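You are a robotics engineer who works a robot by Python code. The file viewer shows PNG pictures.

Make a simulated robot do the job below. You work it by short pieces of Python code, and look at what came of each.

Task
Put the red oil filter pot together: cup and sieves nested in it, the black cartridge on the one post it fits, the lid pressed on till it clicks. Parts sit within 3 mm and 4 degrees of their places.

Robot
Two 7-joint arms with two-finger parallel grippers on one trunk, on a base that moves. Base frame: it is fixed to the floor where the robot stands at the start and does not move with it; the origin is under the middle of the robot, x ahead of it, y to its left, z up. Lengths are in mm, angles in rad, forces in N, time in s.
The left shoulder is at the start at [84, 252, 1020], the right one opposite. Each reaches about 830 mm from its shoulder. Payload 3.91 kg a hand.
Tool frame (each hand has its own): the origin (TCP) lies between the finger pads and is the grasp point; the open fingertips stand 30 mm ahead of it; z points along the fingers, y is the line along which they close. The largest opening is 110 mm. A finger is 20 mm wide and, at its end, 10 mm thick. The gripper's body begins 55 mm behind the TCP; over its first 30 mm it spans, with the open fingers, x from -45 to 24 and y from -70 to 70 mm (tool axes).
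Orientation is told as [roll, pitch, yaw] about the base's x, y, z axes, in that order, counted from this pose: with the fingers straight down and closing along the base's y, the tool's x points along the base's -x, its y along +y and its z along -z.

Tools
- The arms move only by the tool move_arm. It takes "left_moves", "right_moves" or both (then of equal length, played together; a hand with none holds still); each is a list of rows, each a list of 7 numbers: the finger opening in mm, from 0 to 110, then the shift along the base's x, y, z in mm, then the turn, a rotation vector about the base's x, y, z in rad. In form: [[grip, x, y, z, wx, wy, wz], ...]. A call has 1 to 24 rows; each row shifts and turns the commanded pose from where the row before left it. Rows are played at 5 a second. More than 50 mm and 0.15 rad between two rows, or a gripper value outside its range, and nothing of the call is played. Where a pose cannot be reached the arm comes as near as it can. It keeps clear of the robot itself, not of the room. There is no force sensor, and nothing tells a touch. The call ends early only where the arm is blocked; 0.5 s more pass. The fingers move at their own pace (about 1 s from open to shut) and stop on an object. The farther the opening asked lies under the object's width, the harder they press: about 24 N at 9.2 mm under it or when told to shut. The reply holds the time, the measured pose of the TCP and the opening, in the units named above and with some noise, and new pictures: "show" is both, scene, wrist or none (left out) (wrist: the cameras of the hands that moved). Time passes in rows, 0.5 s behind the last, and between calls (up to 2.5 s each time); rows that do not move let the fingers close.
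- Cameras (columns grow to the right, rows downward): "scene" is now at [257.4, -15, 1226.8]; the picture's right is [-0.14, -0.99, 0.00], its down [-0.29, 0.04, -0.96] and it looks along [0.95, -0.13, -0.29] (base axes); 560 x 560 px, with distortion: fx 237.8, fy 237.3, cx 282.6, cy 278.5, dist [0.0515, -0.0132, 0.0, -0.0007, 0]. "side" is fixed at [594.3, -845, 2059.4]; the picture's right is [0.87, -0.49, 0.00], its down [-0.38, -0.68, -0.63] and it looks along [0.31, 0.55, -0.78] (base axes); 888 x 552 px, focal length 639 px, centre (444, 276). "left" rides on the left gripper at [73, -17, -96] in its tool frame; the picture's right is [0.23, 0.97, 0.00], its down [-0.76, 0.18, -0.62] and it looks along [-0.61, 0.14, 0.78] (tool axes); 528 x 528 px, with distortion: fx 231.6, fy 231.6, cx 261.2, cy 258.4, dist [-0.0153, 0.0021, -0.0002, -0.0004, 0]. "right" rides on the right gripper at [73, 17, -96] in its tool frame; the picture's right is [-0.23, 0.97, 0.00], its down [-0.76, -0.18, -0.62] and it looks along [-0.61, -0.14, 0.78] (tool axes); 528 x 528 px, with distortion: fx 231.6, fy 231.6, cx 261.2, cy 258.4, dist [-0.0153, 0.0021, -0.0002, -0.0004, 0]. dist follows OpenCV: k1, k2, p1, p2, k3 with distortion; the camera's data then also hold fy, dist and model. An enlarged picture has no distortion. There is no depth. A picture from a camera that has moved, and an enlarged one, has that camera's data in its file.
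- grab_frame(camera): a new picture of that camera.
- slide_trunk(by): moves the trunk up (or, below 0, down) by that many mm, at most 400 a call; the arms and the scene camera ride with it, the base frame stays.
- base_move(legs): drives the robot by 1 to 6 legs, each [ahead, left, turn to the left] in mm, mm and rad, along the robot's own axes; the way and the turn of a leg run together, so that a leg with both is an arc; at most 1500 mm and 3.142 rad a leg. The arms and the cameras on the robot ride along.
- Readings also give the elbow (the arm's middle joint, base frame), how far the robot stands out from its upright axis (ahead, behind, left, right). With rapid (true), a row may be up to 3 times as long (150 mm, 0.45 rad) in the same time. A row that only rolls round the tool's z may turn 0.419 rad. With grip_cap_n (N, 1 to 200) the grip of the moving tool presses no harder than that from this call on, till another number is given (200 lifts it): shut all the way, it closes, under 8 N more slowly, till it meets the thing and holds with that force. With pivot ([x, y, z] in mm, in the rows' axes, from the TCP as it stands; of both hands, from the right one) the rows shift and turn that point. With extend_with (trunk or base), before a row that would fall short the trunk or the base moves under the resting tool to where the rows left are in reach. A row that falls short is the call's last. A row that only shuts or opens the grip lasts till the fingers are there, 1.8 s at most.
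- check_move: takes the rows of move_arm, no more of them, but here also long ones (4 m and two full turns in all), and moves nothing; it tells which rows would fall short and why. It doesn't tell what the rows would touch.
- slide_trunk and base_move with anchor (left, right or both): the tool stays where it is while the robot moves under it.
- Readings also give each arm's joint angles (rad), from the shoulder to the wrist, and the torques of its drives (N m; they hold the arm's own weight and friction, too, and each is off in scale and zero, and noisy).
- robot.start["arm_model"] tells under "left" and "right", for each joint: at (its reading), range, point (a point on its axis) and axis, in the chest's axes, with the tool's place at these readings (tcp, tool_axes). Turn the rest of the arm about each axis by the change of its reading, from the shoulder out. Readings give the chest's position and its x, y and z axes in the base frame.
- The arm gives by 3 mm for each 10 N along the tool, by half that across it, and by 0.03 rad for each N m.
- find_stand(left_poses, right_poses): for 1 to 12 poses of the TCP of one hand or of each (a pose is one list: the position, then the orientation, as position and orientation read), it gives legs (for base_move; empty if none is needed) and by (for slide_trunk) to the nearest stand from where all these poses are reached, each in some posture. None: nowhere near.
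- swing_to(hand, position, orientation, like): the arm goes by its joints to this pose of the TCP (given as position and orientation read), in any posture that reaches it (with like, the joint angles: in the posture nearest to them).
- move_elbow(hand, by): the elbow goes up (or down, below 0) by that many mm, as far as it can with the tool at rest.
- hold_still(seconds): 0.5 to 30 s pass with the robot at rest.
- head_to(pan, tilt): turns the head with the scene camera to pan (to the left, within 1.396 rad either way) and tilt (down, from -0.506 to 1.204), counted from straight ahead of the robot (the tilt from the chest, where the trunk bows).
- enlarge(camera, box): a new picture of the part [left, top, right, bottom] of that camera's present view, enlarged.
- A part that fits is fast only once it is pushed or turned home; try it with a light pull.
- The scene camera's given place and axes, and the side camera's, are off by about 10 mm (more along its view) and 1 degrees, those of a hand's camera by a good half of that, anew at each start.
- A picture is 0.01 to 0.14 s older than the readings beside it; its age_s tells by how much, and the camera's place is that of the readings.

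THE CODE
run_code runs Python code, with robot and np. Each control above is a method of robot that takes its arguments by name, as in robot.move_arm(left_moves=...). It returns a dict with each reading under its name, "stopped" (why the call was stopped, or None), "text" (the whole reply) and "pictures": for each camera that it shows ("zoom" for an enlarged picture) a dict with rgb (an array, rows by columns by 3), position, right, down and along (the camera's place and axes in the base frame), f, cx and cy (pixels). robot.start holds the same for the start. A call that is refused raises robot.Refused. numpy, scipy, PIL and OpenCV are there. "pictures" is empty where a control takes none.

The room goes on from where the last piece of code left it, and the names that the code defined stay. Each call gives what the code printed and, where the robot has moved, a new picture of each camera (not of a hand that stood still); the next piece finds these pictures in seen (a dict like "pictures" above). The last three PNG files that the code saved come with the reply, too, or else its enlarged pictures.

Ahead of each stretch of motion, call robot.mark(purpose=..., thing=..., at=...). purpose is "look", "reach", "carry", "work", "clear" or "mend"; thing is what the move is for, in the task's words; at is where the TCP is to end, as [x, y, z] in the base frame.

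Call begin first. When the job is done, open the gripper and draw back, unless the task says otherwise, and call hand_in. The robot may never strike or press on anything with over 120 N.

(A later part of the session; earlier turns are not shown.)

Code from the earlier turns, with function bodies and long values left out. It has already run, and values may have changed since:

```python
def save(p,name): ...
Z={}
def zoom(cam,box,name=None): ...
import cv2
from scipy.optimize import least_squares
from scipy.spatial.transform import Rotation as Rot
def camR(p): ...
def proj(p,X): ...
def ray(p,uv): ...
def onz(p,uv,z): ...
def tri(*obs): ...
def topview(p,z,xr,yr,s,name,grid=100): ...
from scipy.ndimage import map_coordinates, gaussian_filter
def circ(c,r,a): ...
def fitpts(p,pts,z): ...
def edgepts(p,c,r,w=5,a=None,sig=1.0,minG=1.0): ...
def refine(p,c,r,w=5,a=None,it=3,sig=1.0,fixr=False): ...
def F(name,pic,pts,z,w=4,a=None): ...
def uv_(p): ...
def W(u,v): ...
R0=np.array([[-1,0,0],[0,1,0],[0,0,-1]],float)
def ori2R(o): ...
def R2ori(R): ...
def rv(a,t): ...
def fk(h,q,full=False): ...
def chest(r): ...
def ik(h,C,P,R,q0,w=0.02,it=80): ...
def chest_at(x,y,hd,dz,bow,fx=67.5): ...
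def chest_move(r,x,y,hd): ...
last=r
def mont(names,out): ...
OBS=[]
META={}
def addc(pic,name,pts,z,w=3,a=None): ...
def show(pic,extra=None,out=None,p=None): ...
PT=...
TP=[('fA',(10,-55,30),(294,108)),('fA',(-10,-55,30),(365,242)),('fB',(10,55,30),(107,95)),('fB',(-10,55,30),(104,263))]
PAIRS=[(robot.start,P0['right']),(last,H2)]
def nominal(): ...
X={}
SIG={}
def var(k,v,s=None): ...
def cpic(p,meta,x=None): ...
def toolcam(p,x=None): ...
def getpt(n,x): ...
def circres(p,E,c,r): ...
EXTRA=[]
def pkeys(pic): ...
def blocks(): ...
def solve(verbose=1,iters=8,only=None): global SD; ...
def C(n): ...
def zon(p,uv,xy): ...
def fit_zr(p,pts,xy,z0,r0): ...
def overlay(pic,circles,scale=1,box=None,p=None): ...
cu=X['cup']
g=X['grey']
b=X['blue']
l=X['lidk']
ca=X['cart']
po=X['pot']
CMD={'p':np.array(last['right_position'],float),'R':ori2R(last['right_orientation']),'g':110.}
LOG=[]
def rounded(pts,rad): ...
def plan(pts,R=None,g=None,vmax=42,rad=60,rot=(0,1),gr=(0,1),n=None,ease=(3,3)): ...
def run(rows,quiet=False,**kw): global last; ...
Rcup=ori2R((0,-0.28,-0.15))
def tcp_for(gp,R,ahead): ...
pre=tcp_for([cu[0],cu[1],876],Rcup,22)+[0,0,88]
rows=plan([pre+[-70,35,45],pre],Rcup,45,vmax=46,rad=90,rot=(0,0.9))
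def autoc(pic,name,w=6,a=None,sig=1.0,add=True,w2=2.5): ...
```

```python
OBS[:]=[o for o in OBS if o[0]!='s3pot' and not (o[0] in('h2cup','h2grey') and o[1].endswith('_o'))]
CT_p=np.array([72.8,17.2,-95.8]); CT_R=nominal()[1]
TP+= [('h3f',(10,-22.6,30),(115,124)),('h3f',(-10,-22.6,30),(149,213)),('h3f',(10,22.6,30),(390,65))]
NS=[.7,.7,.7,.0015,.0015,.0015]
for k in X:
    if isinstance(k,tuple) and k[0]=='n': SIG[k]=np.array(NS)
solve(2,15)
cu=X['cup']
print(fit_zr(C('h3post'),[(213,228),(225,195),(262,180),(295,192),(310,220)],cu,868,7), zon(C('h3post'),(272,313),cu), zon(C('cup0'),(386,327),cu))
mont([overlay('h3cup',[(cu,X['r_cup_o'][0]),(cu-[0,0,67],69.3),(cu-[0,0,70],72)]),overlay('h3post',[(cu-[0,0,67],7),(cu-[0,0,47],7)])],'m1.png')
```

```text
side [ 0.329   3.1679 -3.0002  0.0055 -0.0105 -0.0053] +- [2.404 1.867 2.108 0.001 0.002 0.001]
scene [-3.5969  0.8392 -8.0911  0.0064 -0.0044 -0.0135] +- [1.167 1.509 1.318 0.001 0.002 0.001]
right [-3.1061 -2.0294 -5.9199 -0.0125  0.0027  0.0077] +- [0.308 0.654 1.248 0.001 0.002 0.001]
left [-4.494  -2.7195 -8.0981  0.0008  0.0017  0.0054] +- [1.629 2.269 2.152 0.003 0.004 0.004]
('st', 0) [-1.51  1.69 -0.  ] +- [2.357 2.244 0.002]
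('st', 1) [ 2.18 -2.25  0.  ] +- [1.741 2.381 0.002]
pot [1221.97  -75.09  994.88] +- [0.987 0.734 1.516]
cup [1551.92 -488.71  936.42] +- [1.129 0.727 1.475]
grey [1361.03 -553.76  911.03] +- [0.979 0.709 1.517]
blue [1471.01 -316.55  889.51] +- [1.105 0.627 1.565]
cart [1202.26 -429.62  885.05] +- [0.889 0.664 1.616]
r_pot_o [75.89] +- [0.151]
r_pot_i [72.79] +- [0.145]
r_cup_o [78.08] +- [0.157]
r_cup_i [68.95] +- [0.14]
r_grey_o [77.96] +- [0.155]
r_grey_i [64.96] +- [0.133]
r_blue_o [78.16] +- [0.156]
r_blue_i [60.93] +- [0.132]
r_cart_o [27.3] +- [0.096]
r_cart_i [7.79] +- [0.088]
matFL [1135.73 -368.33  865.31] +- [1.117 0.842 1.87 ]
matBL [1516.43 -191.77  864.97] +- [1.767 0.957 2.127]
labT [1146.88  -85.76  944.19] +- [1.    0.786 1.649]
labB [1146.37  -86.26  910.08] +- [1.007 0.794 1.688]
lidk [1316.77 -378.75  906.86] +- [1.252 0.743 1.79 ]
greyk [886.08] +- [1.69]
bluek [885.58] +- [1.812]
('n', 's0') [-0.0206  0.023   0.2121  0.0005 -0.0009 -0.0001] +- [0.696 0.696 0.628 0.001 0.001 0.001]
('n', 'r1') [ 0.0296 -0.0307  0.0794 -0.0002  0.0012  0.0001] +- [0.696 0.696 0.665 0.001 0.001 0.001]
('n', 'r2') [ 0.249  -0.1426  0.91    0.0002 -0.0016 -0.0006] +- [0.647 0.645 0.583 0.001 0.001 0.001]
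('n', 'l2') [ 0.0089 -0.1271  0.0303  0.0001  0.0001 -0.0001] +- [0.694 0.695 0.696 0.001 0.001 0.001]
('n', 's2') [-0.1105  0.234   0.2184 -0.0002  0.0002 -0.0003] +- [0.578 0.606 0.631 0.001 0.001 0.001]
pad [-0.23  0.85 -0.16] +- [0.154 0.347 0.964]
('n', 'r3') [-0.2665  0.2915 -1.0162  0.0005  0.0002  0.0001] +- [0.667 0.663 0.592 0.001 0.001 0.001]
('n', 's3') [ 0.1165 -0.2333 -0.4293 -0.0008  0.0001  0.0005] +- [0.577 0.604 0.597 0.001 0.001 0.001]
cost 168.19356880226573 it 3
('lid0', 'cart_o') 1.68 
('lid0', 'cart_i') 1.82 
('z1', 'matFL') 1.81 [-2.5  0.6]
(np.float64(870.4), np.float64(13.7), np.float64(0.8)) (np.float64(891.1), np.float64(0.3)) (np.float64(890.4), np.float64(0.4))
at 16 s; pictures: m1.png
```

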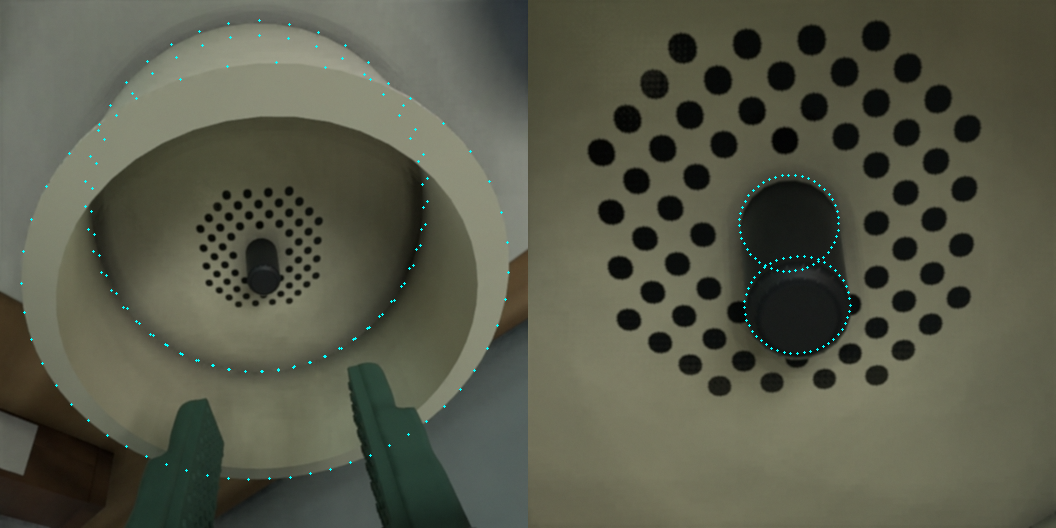

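```python
def tool_from(pic,x=None):
    x=X if x is None else x
    p=Z[pic]; n=x.get(('n',META[pic][1]),np.zeros(6)); R=camR(p)@Rot.from_rotvec(n[3:]).as_matrix().T
    Rt=R.T@CT_R; return p['position']+n[:3]-Rt@CT_p,Rt
def tie(pic,r):
    rid=META[pic][1]; var(('n',rid),np.zeros(6),NS); pr=np.array(r['right_position']); Rr=ori2R(r['right_orientation'])
    def f(x):
        p,R=tool_from(pic,x); return np.r_[(p-pr)/0.7,Rot.from_matrix(R@Rr.T).as_rotvec()/0.002]
    EXTRA.append(([('n',rid)],f,('tie',rid)))
tie('h3cup',last); tie('h2pot',PAIRS[1][0]); solve(1,5,['right','cup','pot'])
cu=X['cup']; pe,Re=tool_from('h3cup'); print(pe,R2ori(Re),CMD['p'])
tgt=tcp_for([cu[0],cu[1],cu[2]-53],Re,22); d=tgt-pe; print(tgt,d)
rows=plan([CMD['p']+[d[0],d[1],-25],CMD['p']+d],g=32,vmax=25,rad=15,ease=(1,3))
robot.mark(purpose='reach',thing='cup',at=list(tgt))
r=run(rows+[[0,0,0,0,0,0,0]])
```

```text
right [-3.1185 -2.1042 -5.9163 -0.013   0.0028  0.008 ] +- [0.274 0.647 1.213 0.001 0.001 0.001]
cup [1551.35 -488.52  936.62] +- [0.983 0.542 1.364]
pot [1221.66  -75.29  994.98] +- [0.889 0.571 1.448]
cost 170.7047747062617 it 1
[1550.0938 -487.4928  984.193 ] [ 0.0019 -0.2829 -0.1501] [1551.3689 -487.7224  985.1432]
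[1545.2681 -487.641   904.7435] [ -4.8258  -0.1482 -79.4495]
t 18.4 rows 7 pos [1546.0, -487.1, 905.6] ori [0.002, -0.284, -0.15] w 13.2 | meas-cmd [-0.5  0.8 -0.1] [ 0.001 -0.004  0.001] 
 q [2.049, 1.127, -1.703, 0.831, -1.62, 1.215, -2.615] tau [19.7, -0.01, 8.44, -0.15, -0.01, -0.34, -0.03] elbow [1193.6, -558.0, 1119.5] chest [719.9, -238.2, 1132.3]
at 18 s; pictures: scene, right, side
```

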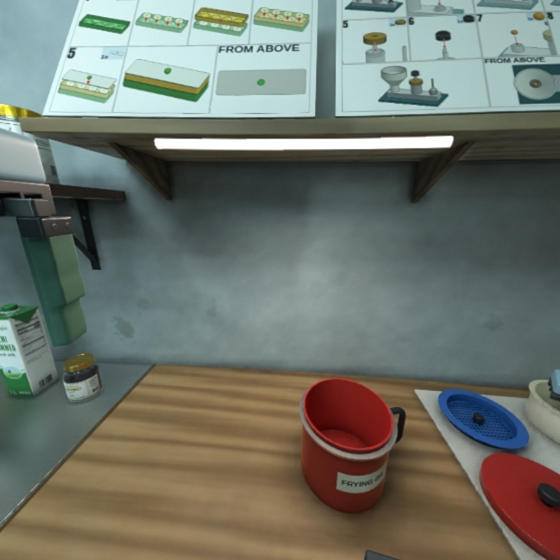

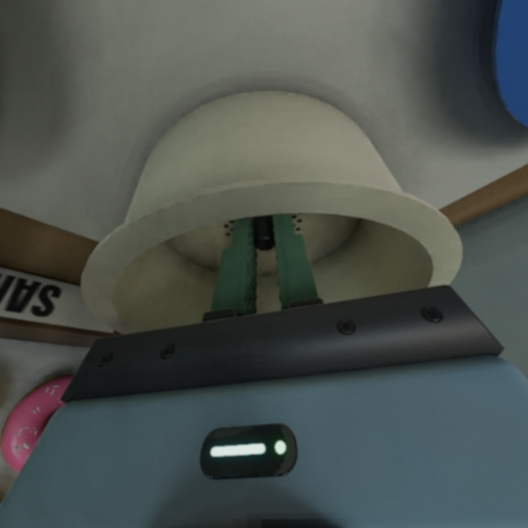

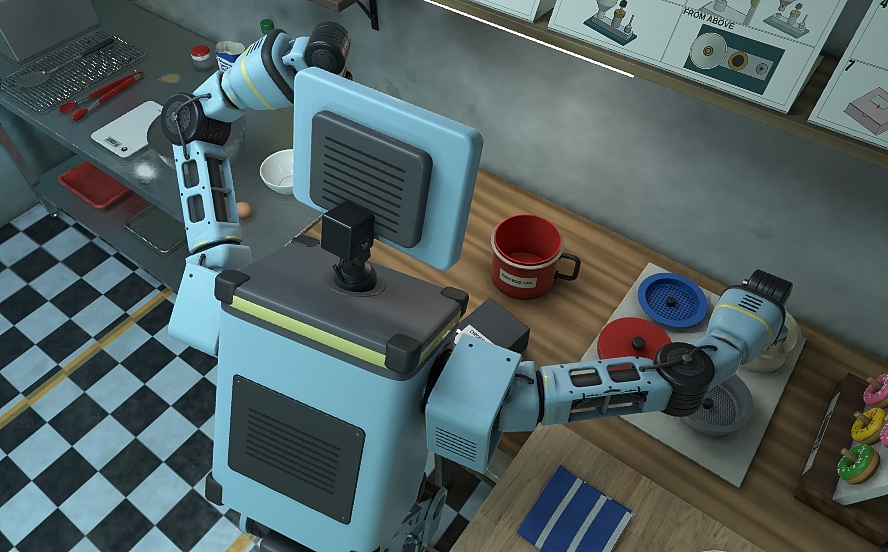

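```python
PAIRS.append((last,seen['right']))
zoom('right',[70,70,470,470],'h4cup'); META['h4cup']=('right','r4',None); tie('h4cup',last)
pe,Re=tool_from('h4cup')
def circ3(c,nrm,r,a):
    nrm=np.array(nrm,float)/np.linalg.norm(nrm); e1=np.cross([0,1,0],nrm); e1/=np.linalg.norm(e1); e2=np.cross(nrm,e1)
    return np.array(c)+r*(np.cos(a)[:,None]*e1+np.sin(a)[:,None]*e2)
po=X['pot']
Rpot=rv([0,0,1],0.6)@CMD['R']
off=rv([0,0,1],0.6)@(CMD['p']-np.r_[cu[:2],cu[2]-70])   # TCP from the cup's bottom centre
hov=np.r_[po[:2],po[2]+13]+off; print(off,hov)
rows=plan([CMD['p']+[0,0,105],hov+[115,-145,18],hov],Rpot,0,vmax=36,rad=70,rot=(0.12,0.95),ease=(4,4))
print(len(rows),robot.check_move(right_moves=rows)['text'])
robot.mark(purpose='carry',thing='cup',at=list(hov-[0,0,81]))
r=run(rows)
```

```text
[-4.329  -2.1781 39.0759] [1217.3309  -77.4665 1047.0532]
22 every row is in reach
t 23.2 rows 22 pos [1215.4, -76.4, 1046.7] ori [0.001, -0.281, 0.448] w 0.2 | meas-cmd [-1.9  1.1 -0.4] [ 0.001 -0.    -0.002] 
 q [2.293, 0.644, -1.576, 1.794, -1.627, 1.599, -1.799] tau [22.36, -1.08, 11.66, -0.45, -0.13, -0.39, -0.02] elbow [1213.6, -403.0, 1192.2] chest [719.9, -238.8, 1136.9]
at 23 s; pictures: scene, right, side, h4cup.png
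```

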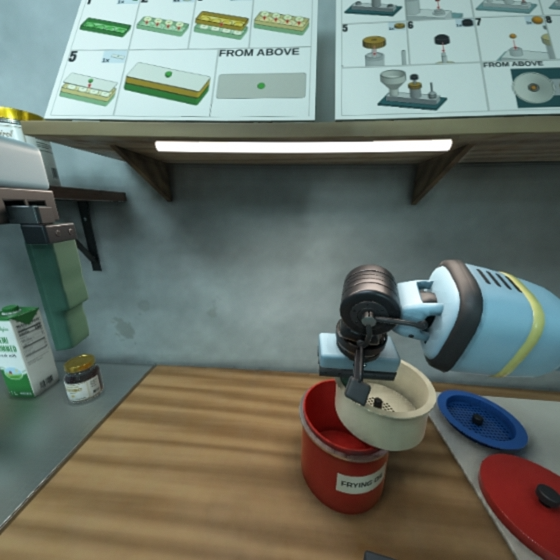

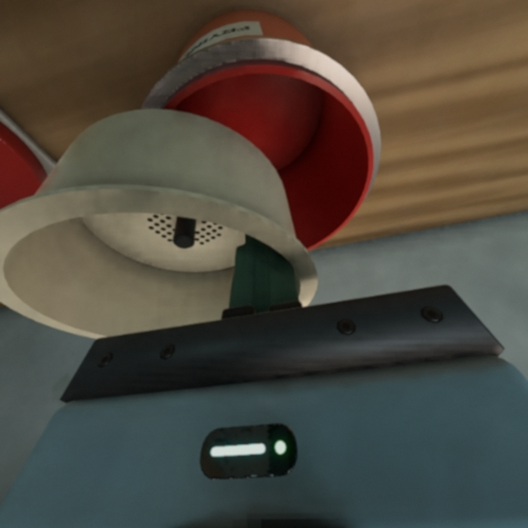

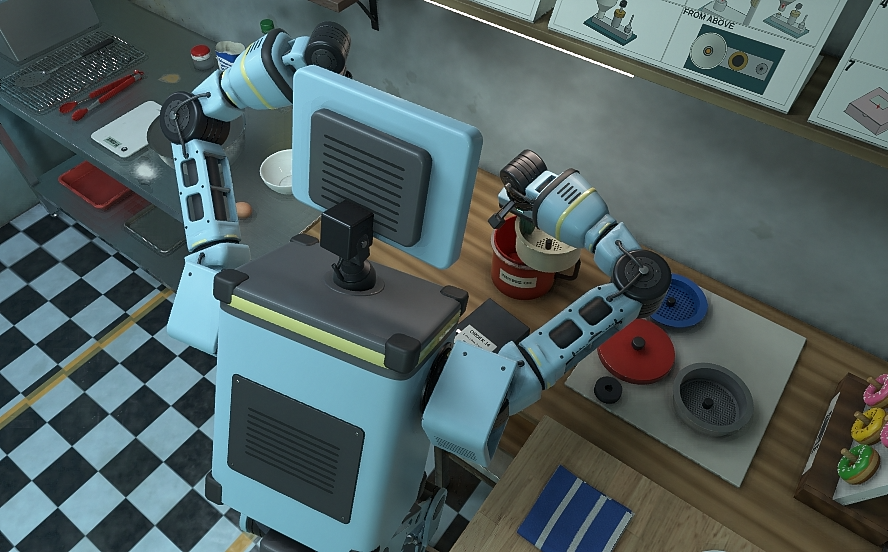

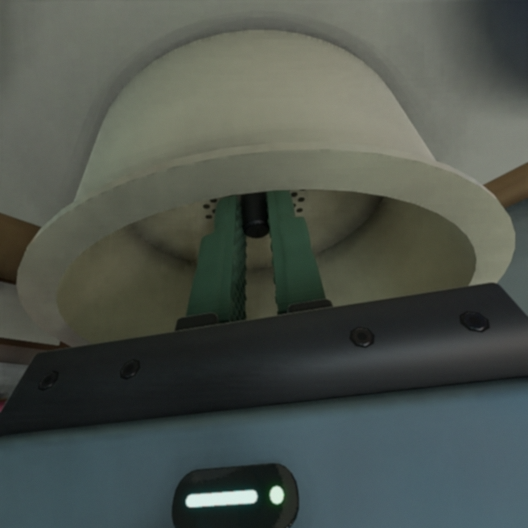

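```python
PAIRS.append((last,seen['right']))
zoom('right',[0,0,400,400],'h5'); zoom('right',[140,180,300,340],'h5post'); zoom('scene',[290,345,450,505],'s5'); zoom('side',[470,205,618,297],'d5'); zoom('left',[0,110,150,260],'l5')
META['h5']=('right','r5',None);META['h5post']=('right','r5',None); tie('h5',last); META['s5']=('scene','s5',None); META['d5']=('side',None,None); META['l5']=('left','l5',None)
mont(['h5','h5post'],'m1.png'); mont(['s5','l5'],'m2.png'); mont(['d5'],'m3.png')
```

```text
at 23 s; pictures: m1.png, m2.png, m3.png
```

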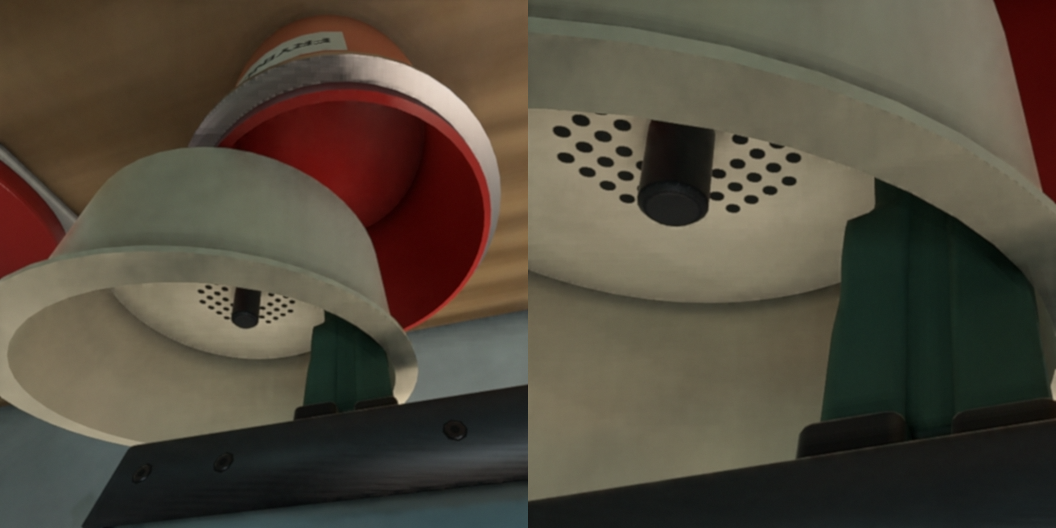

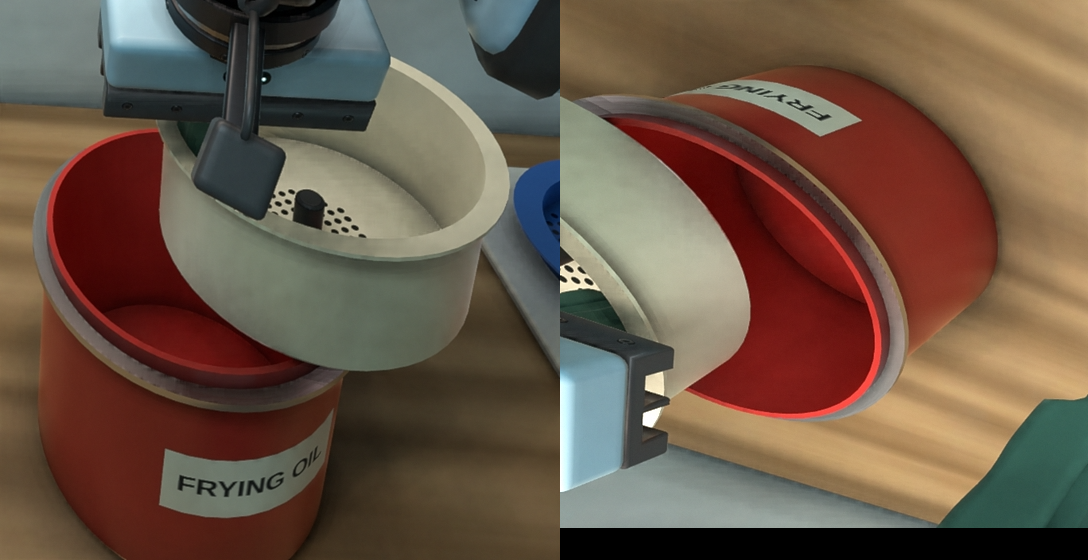

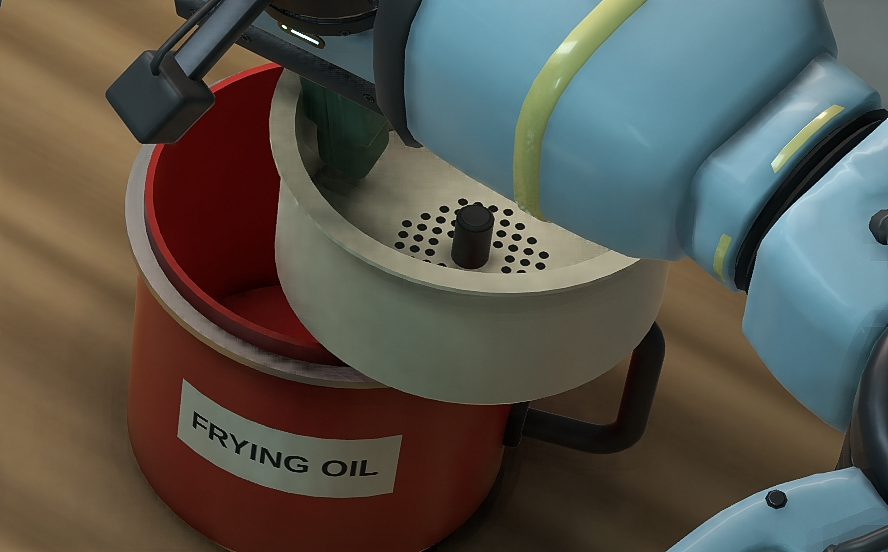

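```python
def edge3(p,c,nrm,r,w=4,a=None,sig=1.0,minG=1.5):
    if a is None: a=np.linspace(0,2*np.pi,140,endpoint=False)
    im=np.stack([gaussian_filter(p['rgb'][...,k].astype(float),sig) for k in range(3)],-1)
    P=circ3(c,nrm,r,a); front=((P-p['position'])@np.array(p['along']))>5
    uv=proj(p,P); t=proj(p,circ3(c,nrm,r,a+.01))-proj(p,circ3(c,nrm,r,a-.01)); n=np.c_[t[:,1],-t[:,0]]; n/=np.linalg.norm(n,axis=1)[:,None]
    s=np.arange(-w,w+.01,0.25); out=[]; H,Wd=im.shape[:2]
    for q,nn,fr in zip(uv,n,front):
        pts=q+s[:,None]*nn
        if not fr or pts.min()<1 or pts[:,0].max()>Wd-2 or pts[:,1].max()>H-2: continue
        v=np.stack([map_coordinates(im[...,k],[pts[:,1],pts[:,0]],order=3,prefilter=False) for k in range(3)],-1)
        g=np.linalg.norm(np.gradient(v,axis=0),axis=1)*4; i=np.argmax(g)
        if 0<i<len(s)-1 and g[i]>minG:
            # keep only edges that run along the curve
            tt=np.array([-nn[1],nn[0]]); q1=q+s[i]*nn; pp=np.array([q1+tt*1.0,q1-tt*1.0])
            vt=np.stack([map_coordinates(im[...,k],[pp[:,1],pp[:,0]],order=3,prefilter=False) for k in range(3)],-1)
            if np.linalg.norm(vt[0]-vt[1])/2<0.3*g[i]: out.append(q1)
    return np.array(out).reshape(-1,2)
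def res3(p,E,c,nrm,r):
    nrm=np.array(nrm,float)/np.linalg.norm(nrm); e1=np.cross([0,1,0],nrm); e1/=np.linalg.norm(e1); e2=np.cross(nrm,e1)
    d=ray(p,E); P=p['position']+d*(np.dot(c-p['position'],nrm)/(d@nrm))[:,None]-c; a=np.arctan2(P@e2,P@e1)
    for _ in range(2):
        u=proj(p,circ3(c,nrm,r,a)); t=(proj(p,circ3(c,nrm,r,a+.002))-u)/.002; a=a+np.clip(((E-u)*t).sum(1)/(t*t).sum(1),-.2,.2)
    t/=np.linalg.norm(t,axis=1)[:,None]
    return (E-u)[:,0]*t[:,1]-(E-u)[:,1]*t[:,0]
def nv(v): return np.array([v[3],v[4],1.])/np.linalg.norm([v[3],v[4],1.])
def pose5(pics,rings,v0,ws=(8,5,3,2),level=False,verbose=True,fixz=False):
    # rings: list of (dz along the axis, radius); pics: corrected picture dicts
    v=np.array(v0,float)
    for w in ws:
        O=[(p,edge3(p,v[:3]+dz*nv(v),nv(v),r,w),dz,r) for p in pics for dz,r in rings]; O=[o for o in O if len(o[1])>3]
        f=lambda u:np.concatenate([res3(p,E,u[:3]+dz*nv(u),nv(u),r) for p,E,dz,r in O]+[u[3:]*(1e4 if level else 1),[(u[2]-v0[2])*(100 if fixz else 0)]])
        s=least_squares(f,v,loss='cauchy',f_scale=max(.5,w/5),x_scale=[1,1,1,.01,.01]); v=s.x
    if verbose: print('pose',v[:3].round(2),'tilt deg',np.degrees(v[3:]).round(2),'med',np.median(np.abs(s.fun)).round(2),'n',len(s.fun))
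    return v
def ov3(p,v,rings,scale=1):
    im=cv2.resize(p['rgb'],None,fx=scale,fy=scale,interpolation=cv2.INTER_CUBIC)
    for dz,r in rings:
        P=circ3(v[:3]+dz*nv(v),nv(v),r,np.linspace(0,2*np.pi,72,endpoint=False)); P=P[(P-p['position'])@np.array(p['along'])>5]
        for u in proj(p,P):
            u=(u+.5)*scale-.5
            if np.abs(u).max()<1e4: cv2.circle(im,(int(round(u[0])),int(round(u[1]))),1,(0,255,255),-1)
    return im
for n in ['h5','s5','l5']: var(('n',META[n][1]),np.zeros(6),NS)
print('label now',proj(C('d5'),[X['labT'],X['labB']]),proj(C('s5'),[X['labT'],X['labB']]))
ptop,_=tri((C('d5'),(474,217)),(C('h5post'),(145,205)),(C('s5'),(309,197))); print('post top',ptop,_)
CUP=[(0,X['r_cup_o'][0]),(0,X['r_cup_i'][0])]
v5=pose5([C('h5'),C('s5'),C('d5')],CUP,np.r_[ptop+[0,0,45.5],0,0])
for n in ['h5','s5','d5']: pose5([C(n)],CUP,v5,(3,2))
POT=[(0,X['r_pot_o'][0]),(0,X['r_pot_i'][0])]
for n in ['h5','s5','d5','l5']: print(n,end=' '); pose5([C(n)],POT,np.r_[X['pot'],0,0],(3,2),level=True,fixz=True)
print(X['pot'],tool_from('h5')[0])
mont([ov3(C(n),v5,CUP+[(-70,71.5)]) for n in ['h5','s5']],'m1.png'); mont([ov3(C('d5'),v5,CUP+[(-70,71.5)])],'m2.png')
```

```text
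label now [[182.6308 377.8236]
 [176.5779 435.9316]] [[164.0323 449.2821]
 [159.1185 505.2427]]
post top [1243.6 -123.  1020.4] [0.9 0.4 0.8]
pose [1243.6  -122.1  1064.84] tilt deg [-1.3   1.01] med 0.44 n 323
pose [1243.61 -121.79 1064.53] tilt deg [-1.13  1.38] med 0.32 n 110
pose [1247.01 -123.11 1061.62] tilt deg [-1.15  2.42] med 0.24 n 142
pose [1246.45 -118.17 1058.47] tilt deg [-0.04  1.09] med 0.12 n 101
h5 pose [1222.37  -75.15  994.98] tilt deg [ 0. -0.] med 0.26 n 91
s5 pose [1222.22  -74.7   994.98] tilt deg [-0. -0.] med 0.21 n 159
d5 pose [1221.58  -75.25  994.98] tilt deg [0. 0.] med 0.04 n 107
l5 pose [1221.63  -75.27  994.98] tilt deg [0. 0.] med 0.01 n 173
[1221.6599  -75.2883  994.9774] [1218.0849  -75.3715 1046.4495]
at 23 s; pictures: m1.png, m2.png
```

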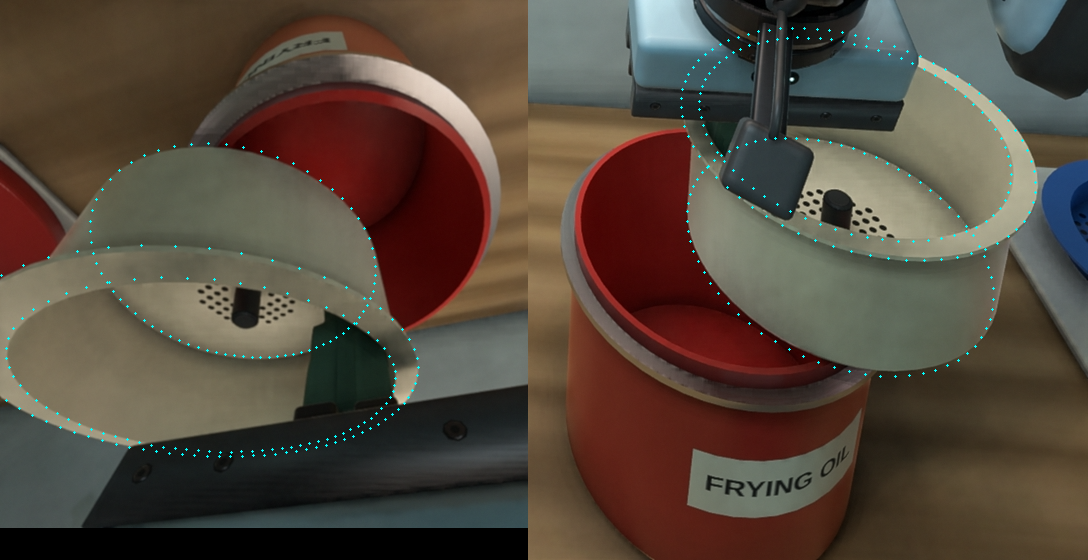

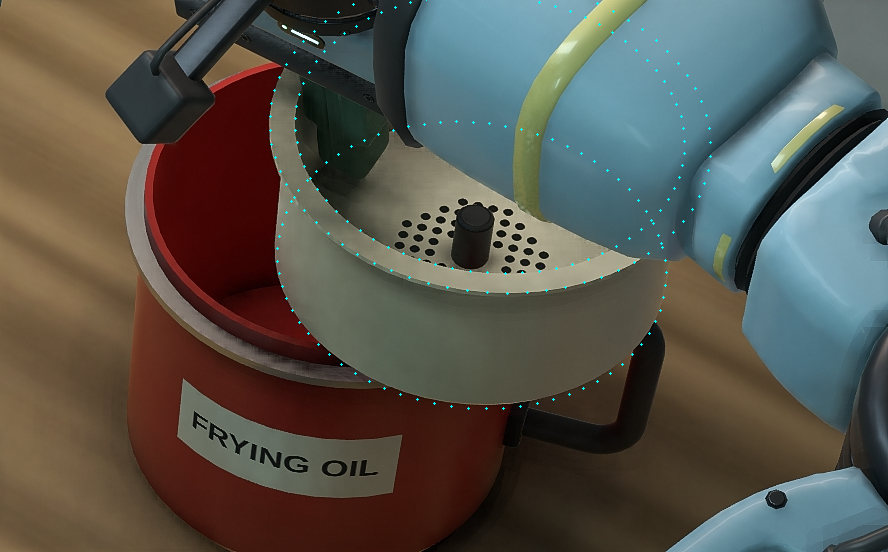

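```python
autoc('h5','pot_i',2.5); autoc('h5','pot_o',2.5); solve(1,5,['right','pot'])
pe,Re=tool_from('h5'); bias=pe-CMD['p']; print('bias',bias)
post=np.array([1244.0,-123.0,998.6])
Rv=ori2R((0,0,0.45))
tg=post+[0,0,32.0]-bias*0.7
rows=plan([CMD['p']+[8,-15,11],tg+[0,0,29],tg],Rv,32,vmax=14,rad=12,rot=(0.12,0.7),gr=(0.25,0.65),ease=(2,3))
print(np.array(rows).round(2)); print(robot.check_move(right_moves=rows)['text'])
robot.mark(purpose='mend',thing='cup',at=list(tg))
r=run(rows+[[0,0,0,0,0,0,0]])
PAIRS.append((last,seen['right']))
zoom('right',[40,40,490,490],'h6'); META['h6']=('right','r6',None); tie('h6',last)
zoom('right',[205,185,325,305],'h6post'); zoom('side',[470,205,618,297],'d6'); META['d6']=('side',None,None); META['h6post']=META['h6']
mont(['h6','h6post'],'m1.png'); mont(['d6'],'m2.png')
import os
def tidy():
    for f in os.listdir('.'):
        pass
```

```text
h5 pot_i [1222.1  -74.5  995. ] d=144.2 err 0.06 73
h5 pot_o [1222.4  -75.5  995. ] d=152.3 err 0.18 46
right [-3.1977 -2.3175 -5.8019 -0.0138  0.0033  0.0082] +- [0.267 0.624 1.15  0.001 0.001 0.001]
pot [1221.41  -75.46  995.18] +- [0.816 0.459 1.275]
cost 215.50139246466836 it 4
bias [-0.4133  1.7482 -0.5502]
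[[  0.     1.64  -3.07   2.25  -0.     0.     0.  ]
 [  0.     3.34  -6.23   4.35  -0.01   0.01   0.  ]
 [  4.62   5.74 -10.18   4.17  -0.03   0.07   0.  ]
 [ 16.92   6.31 -10.65   1.15  -0.03   0.07   0.  ]
 [ 29.23   6.36 -10.65  -0.04  -0.03   0.07   0.  ]
 [ 32.     3.53  -5.91  -9.27  -0.02   0.04   0.  ]
 [ 32.     0.04  -0.06  -9.34  -0.     0.     0.  ]
 [ 32.     0.     0.    -6.23  -0.     0.     0.  ]
 [ 32.     0.     0.    -3.11  -0.     0.     0.  ]]
every row is in reach
t 25.7 rows 10 pos [1242.1, -124.1, 1030.9] ori [-0.005, -0.004, 0.452] w 13.4 | meas-cmd [-2.2  0.1 -0.1] [-0.003 -0.006  0.002] 
 q [2.241, 0.724, -1.564, 1.653, -1.422, 1.691, -2.007] tau [23.11, -0.9, 11.35, -0.29, 0.07, -0.1, -0.04] elbow [1219.6, -429.1, 1181.2] chest [719.2, -239.3, 1139.3]
at 26 s; pictures: scene, right, side, d6.png, m1.png, m2.png
```

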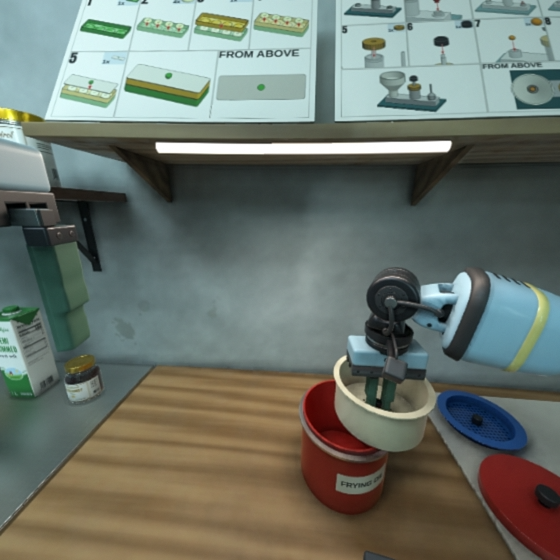

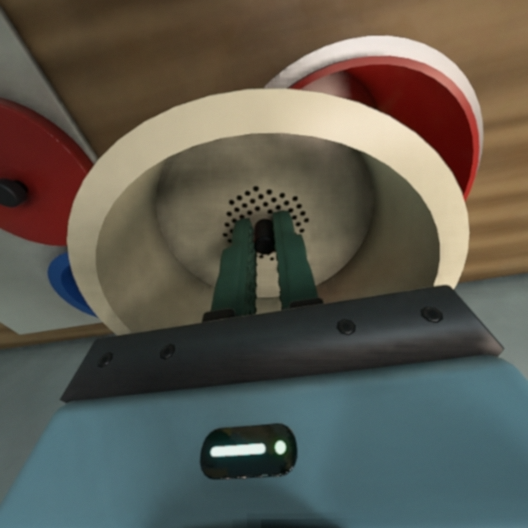

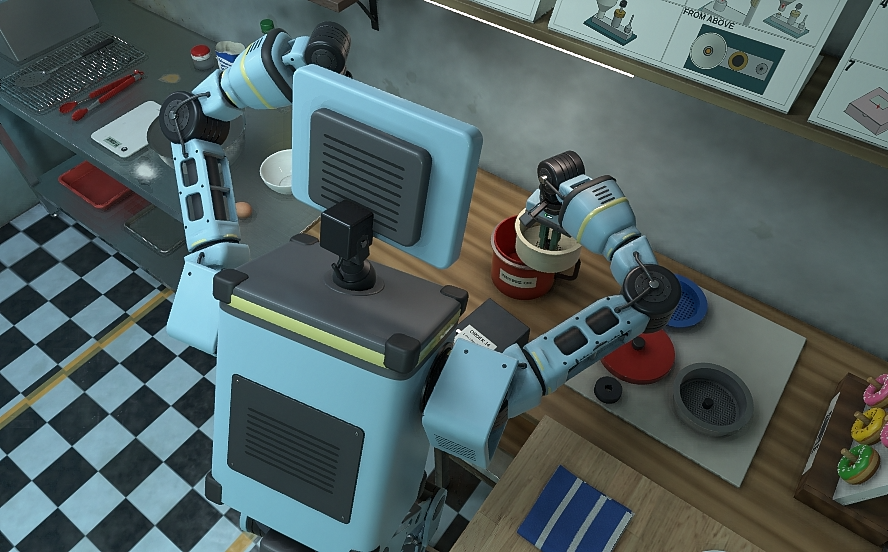

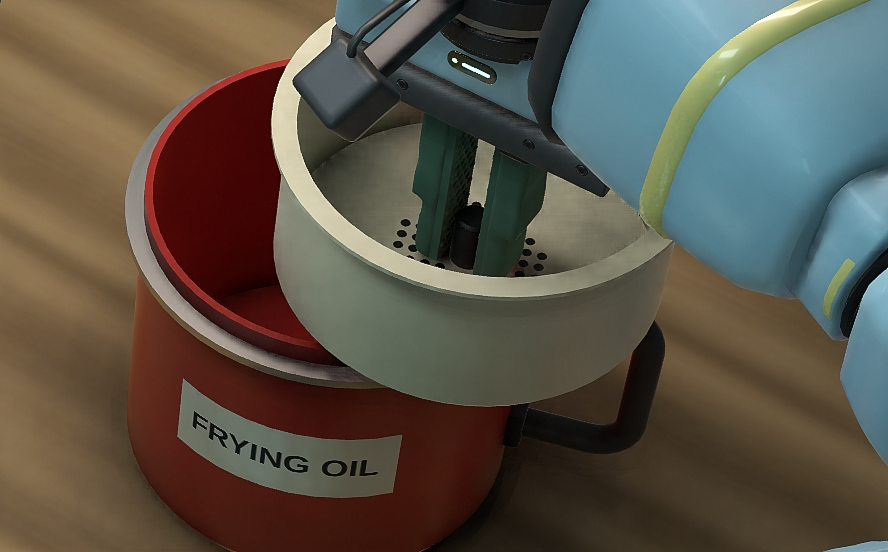

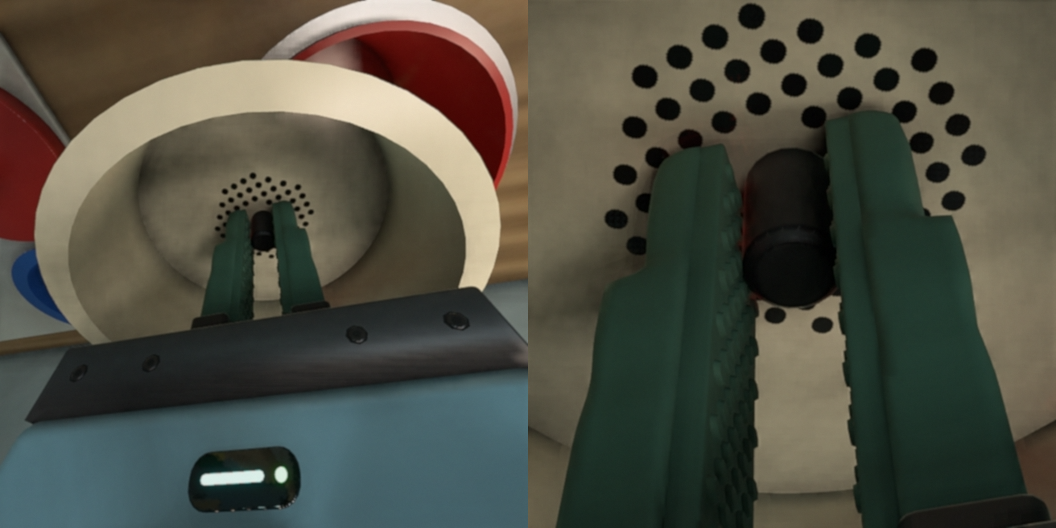

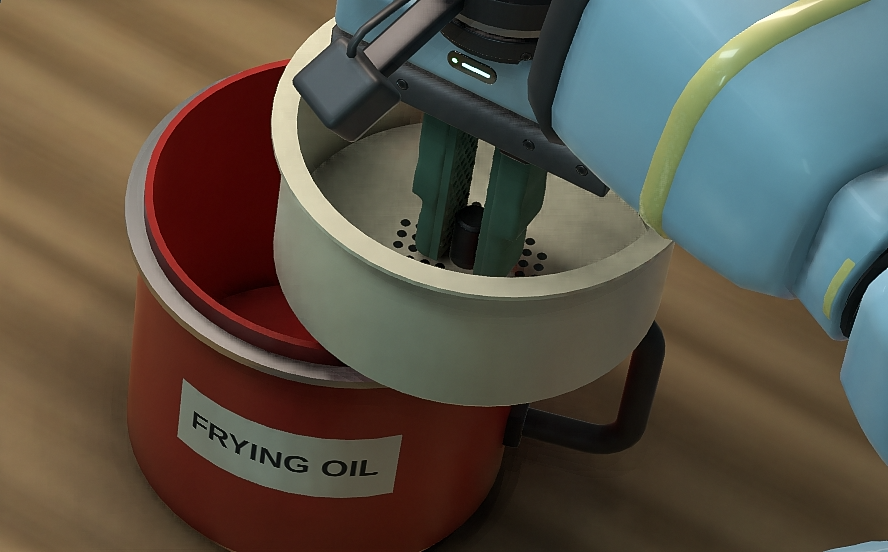

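```python
def inhand(pic,rings,v0,ws=(10,6,3,2)):
    # pose in a frame with tool x,y flipped to upright: H = R0 @ tool
    q=toolcam(Z[pic]); q=dict(q); q['position']=R0@q['position']
    for k in('right','down','along'): q[k]=R0@np.array(q[k])
    return pose5([q],rings,v0,ws),q
CUP=[(0,X['r_cup_o'][0]),(0,X['r_cup_i'][0])]
vh6,q6=inhand('h6',CUP,[0,0,34,0,0])
v6=pose5([C('h6'),C('d6')],CUP,[1243,-123,1064.6,0,0])
pe,Re=tool_from('h6'); print(pe,R2ori(Re),pe-CMD['p'])
po=X['pot']; d=np.r_[po[:2]-v6[:2],8]
rows=plan([CMD['p']+[0,0,11],CMD['p']+d],g=0,vmax=13,rad=8,ease=(2,2))
robot.mark(purpose='carry',thing='cup',at=list(CMD['p']+d-[0,0,76]))
r=run(rows)
PAIRS.append((last,seen['right']))
zoom('right',[40,40,490,490],'h7'); META['h7']=('right','r7',None); tie('h7',last)
zoom('side',[470,205,618,297],'d7'); META['d7']=('side',None,None); zoom('scene',[280,335,440,495],'s7'); META['s7']=('scene','s7',None); zoom('left',[0,110,150,260],'l7'); META['l7']=('left','l7',None)
vh7,q7=inhand('h7',CUP,vh6)
mont([ov3(q7,vh7,CUP),'s7','l7'],'m1.png'); mont(['d7'],'m2.png')
```

```text
pose [ 0.94 -0.36 33.79] tilt deg [ 0.2  -0.18] med 0.21 n 161
pose [1243.43 -123.69 1064.11] tilt deg [0.02 0.49] med 0.3 n 308
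[1242.6742 -124.1449 1030.3831] [-0.0044 -0.0028  0.4491] [-1.6152  0.0789 -0.6021]
t 27.4 rows 7 pos [1219.5, -76.3, 1036.6] ori [-0.005, -0.002, 0.452] w 13.2 | meas-cmd [-2.8 -0.3 -2.4] [-0.004 -0.004  0.002] 
 q [2.253, 0.581, -1.567, 1.564, -1.407, 1.688, -1.953] tau [24.89, -0.24, 12.47, -1.01, 0.02, -0.1, -0.04] elbow [1209.2, -380.1, 1186.2] chest [719.3, -239.3, 1139.4]
pose [ 0.95 -0.37 33.91] tilt deg [-0.04 -0.17] med 0.18 n 162
at 27 s; pictures: scene, right, side, l7.png, m1.png, m2.png
```

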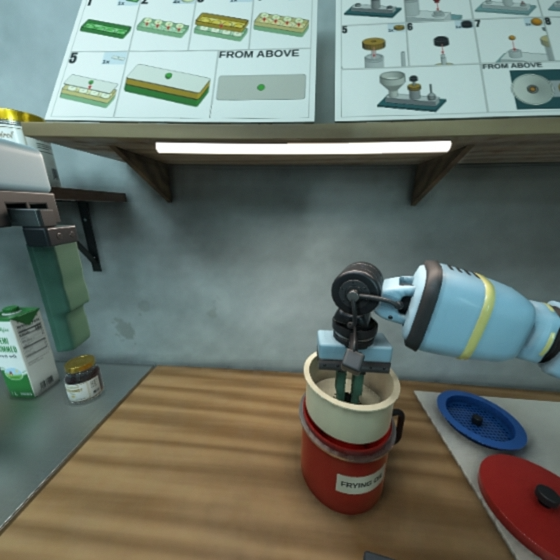

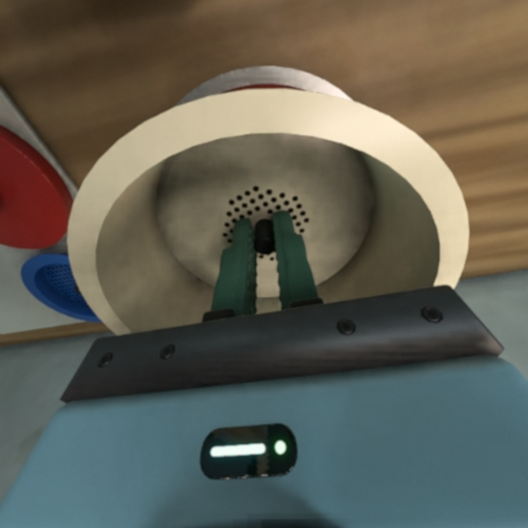

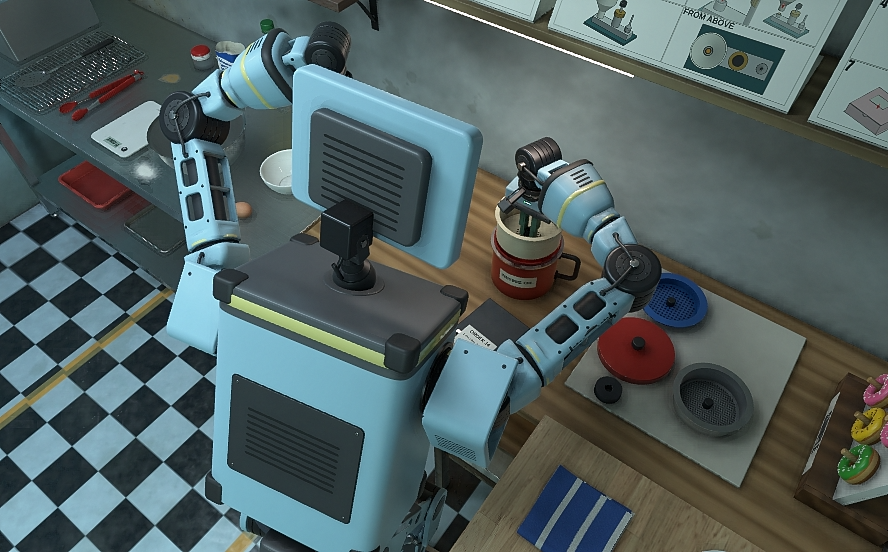

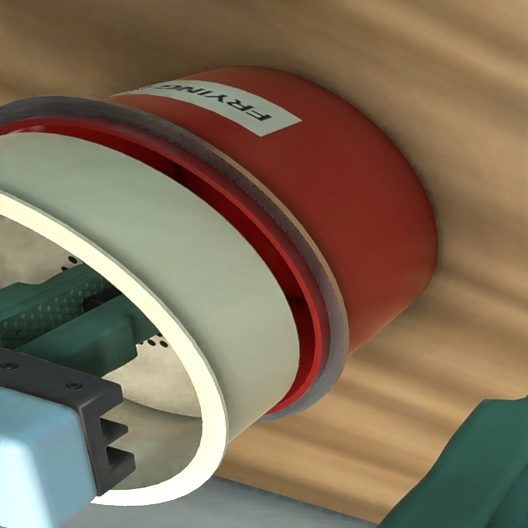

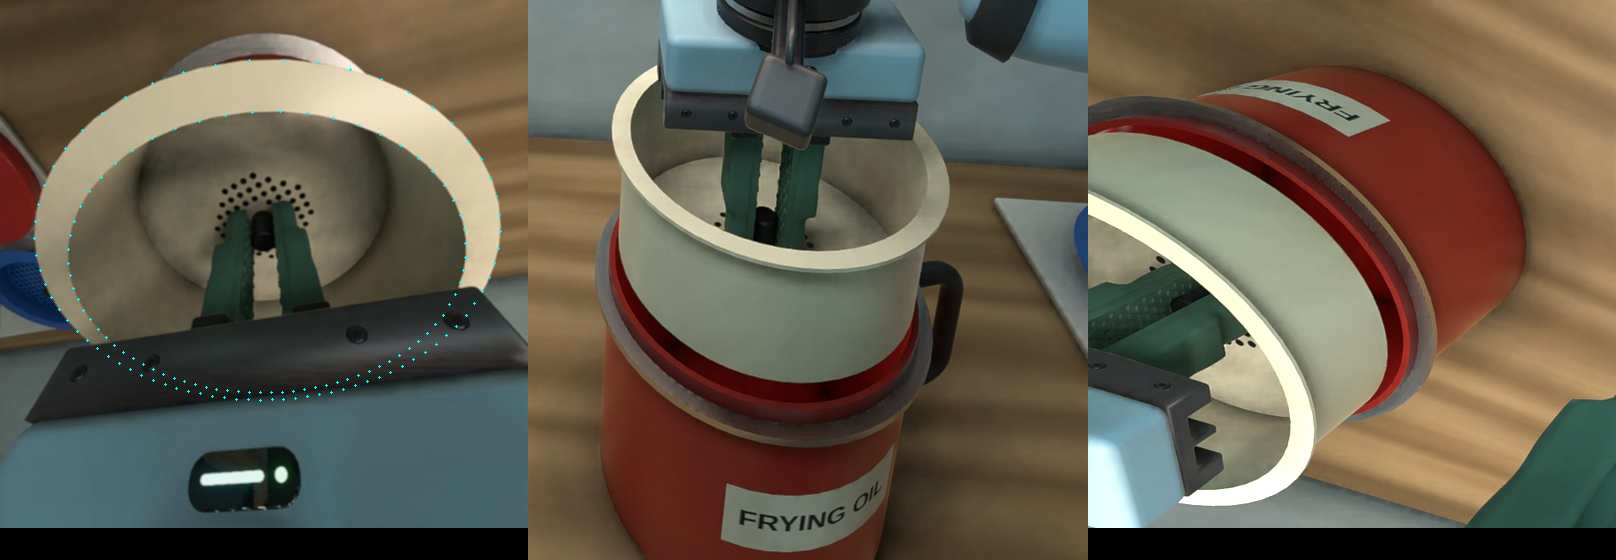

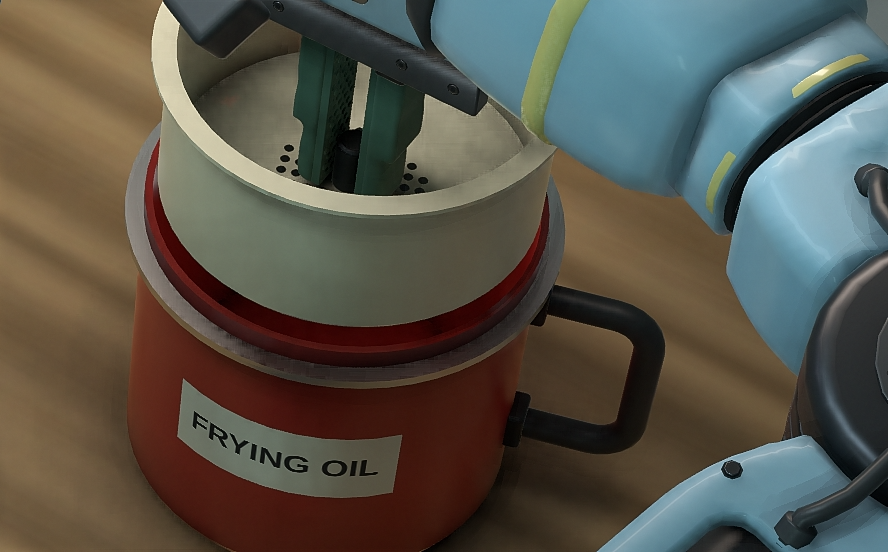

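```python
def addring(pic,name,ws=(3,2),add=True):
    o=name.split('_')[0]; var(('n',META[pic][1]),np.zeros(6),NS) if META[pic][1] else None
    E=edge3(C(pic),X[o],[0,0,1],X['r_'+name][0],ws[0]); 
    if add and len(E)>5: OBS.append((pic,name,E))
    return E
# label corners pin the cameras to the pot
PT+=[('s7','labT',(197,485),1),('s7','labB',(193,539),1),('l7','labT',(263,137),1),('l7','labB',(302,121),1),('s7','matBL',(467,198),1.5)]
for n in('s7','l7'): var(('n',META[n][1]),np.zeros(6),NS)
for n in('s7','l7','d7'): print(n,proj(C(n),[X['labT'],X['labB']]).round(1).tolist())
print(Z['l7']['position'],Z['l2pot']['position'],Z['l5']['position'],Z['s7']['position'],Z['s5']['position'],Z['s4pot']['position'])
solve(1,5,['pot',('n','s7'),('n','l7')])
pe,Re=tool_from('h7'); print('tool',pe,R2ori(Re))
H=Re@R0; top=pe+H@vh7[:3]; nn=H@nv(vh7); print('by hand cam: top',top,'bottom',top-70*nn)
for pics in (['s7','l7','d7'],['s7','d7'],['l7','d7']):
    v7=pose5([C(n) for n in pics],CUP,np.r_[top,0,0],(5,3,2)); print(pics,'bottom-pot',(v7[:3]-70*nv(v7)-X['pot']).round(2),'top-pot',(v7[:3]-X['pot']).round(2))
v7=pose5([C(n) for n in ['s7','l7','d7']],CUP,np.r_[top,0,0],(5,3,2))
for n in['s7','l7','d7']:
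    for dz in(-69,-70): 
        E=edge3(C(n),v7[:3]+dz*nv(v7),nv(v7),71,4); e=res3(C(n),E,v7[:3]+dz*nv(v7),nv(v7),71)
mont([ov3(C(n),v7,CUP+[(-69.5,71.2)]) for n in ['s7','l7']],'m1.png'); mont([ov3(C('d7'),v7,CUP+[(-69.5,71.2)])],'m2.png')
```

```text
s7 [[197.7, 484.0], [192.9, 539.6]]
l7 [[261.8, 137.1], [302.0, 120.0]]
d7 [[182.7, 377.8], [176.6, 435.9]]
[ 839.3   54.8 1368.9] [ 839.2   54.8 1369. ] [ 839.2   54.9 1368.9] [ 869.3 -144.4 1343.2] [ 869.7 -144.  1341.5] [ 869.5 -144.3 1341.8]
pot [1221.43  -75.44  995.17] +- [0.816 0.459 1.275]
('n', 's7') [ 0.0447 -0.01    0.0585 -0.      0.     -0.0003] +- [0.609 0.588 0.66  0.001 0.001 0.001]
('n', 'l7') [-0.0021 -0.0492  0.0363 -0.0001  0.     -0.0001] +- [0.651 0.631 0.674 0.001 0.001 0.001]
cost 227.59348001853024 it 2
tool [1219.9927  -75.2173 1037.2083] [-0.005  -0.0018  0.4506]
by hand cam: top [1220.8777  -75.0103 1071.1243] bottom [1221.0908  -75.0649 1001.1247]
pose [1221.36  -76.02 1072.5 ] tilt deg [-0.17  0.01] med 0.22 n 369
['s7', 'l7', 'd7'] bottom-pot [ 0.15 -0.6   7.33] top-pot [-0.06 -0.58 77.33]
pose [1220.85  -76.28 1073.31] tilt deg [ 0.19 -0.41] med 0.42 n 304
['s7', 'd7'] bottom-pot [-0.8  -0.34  8.14] top-pot [-0.57 -0.84 78.13]
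pose [1221.22  -76.25 1072.43] tilt deg [0.   0.26] med 0.01 n 246
['l7', 'd7'] bottom-pot [-0.21 -1.13  7.25] top-pot [-0.21 -0.8  77.25]
pose [1221.36  -76.02 1072.5 ] tilt deg [-0.17  0.01] med 0.22 n 369
at 27 s; pictures: m1.png, m2.png
```

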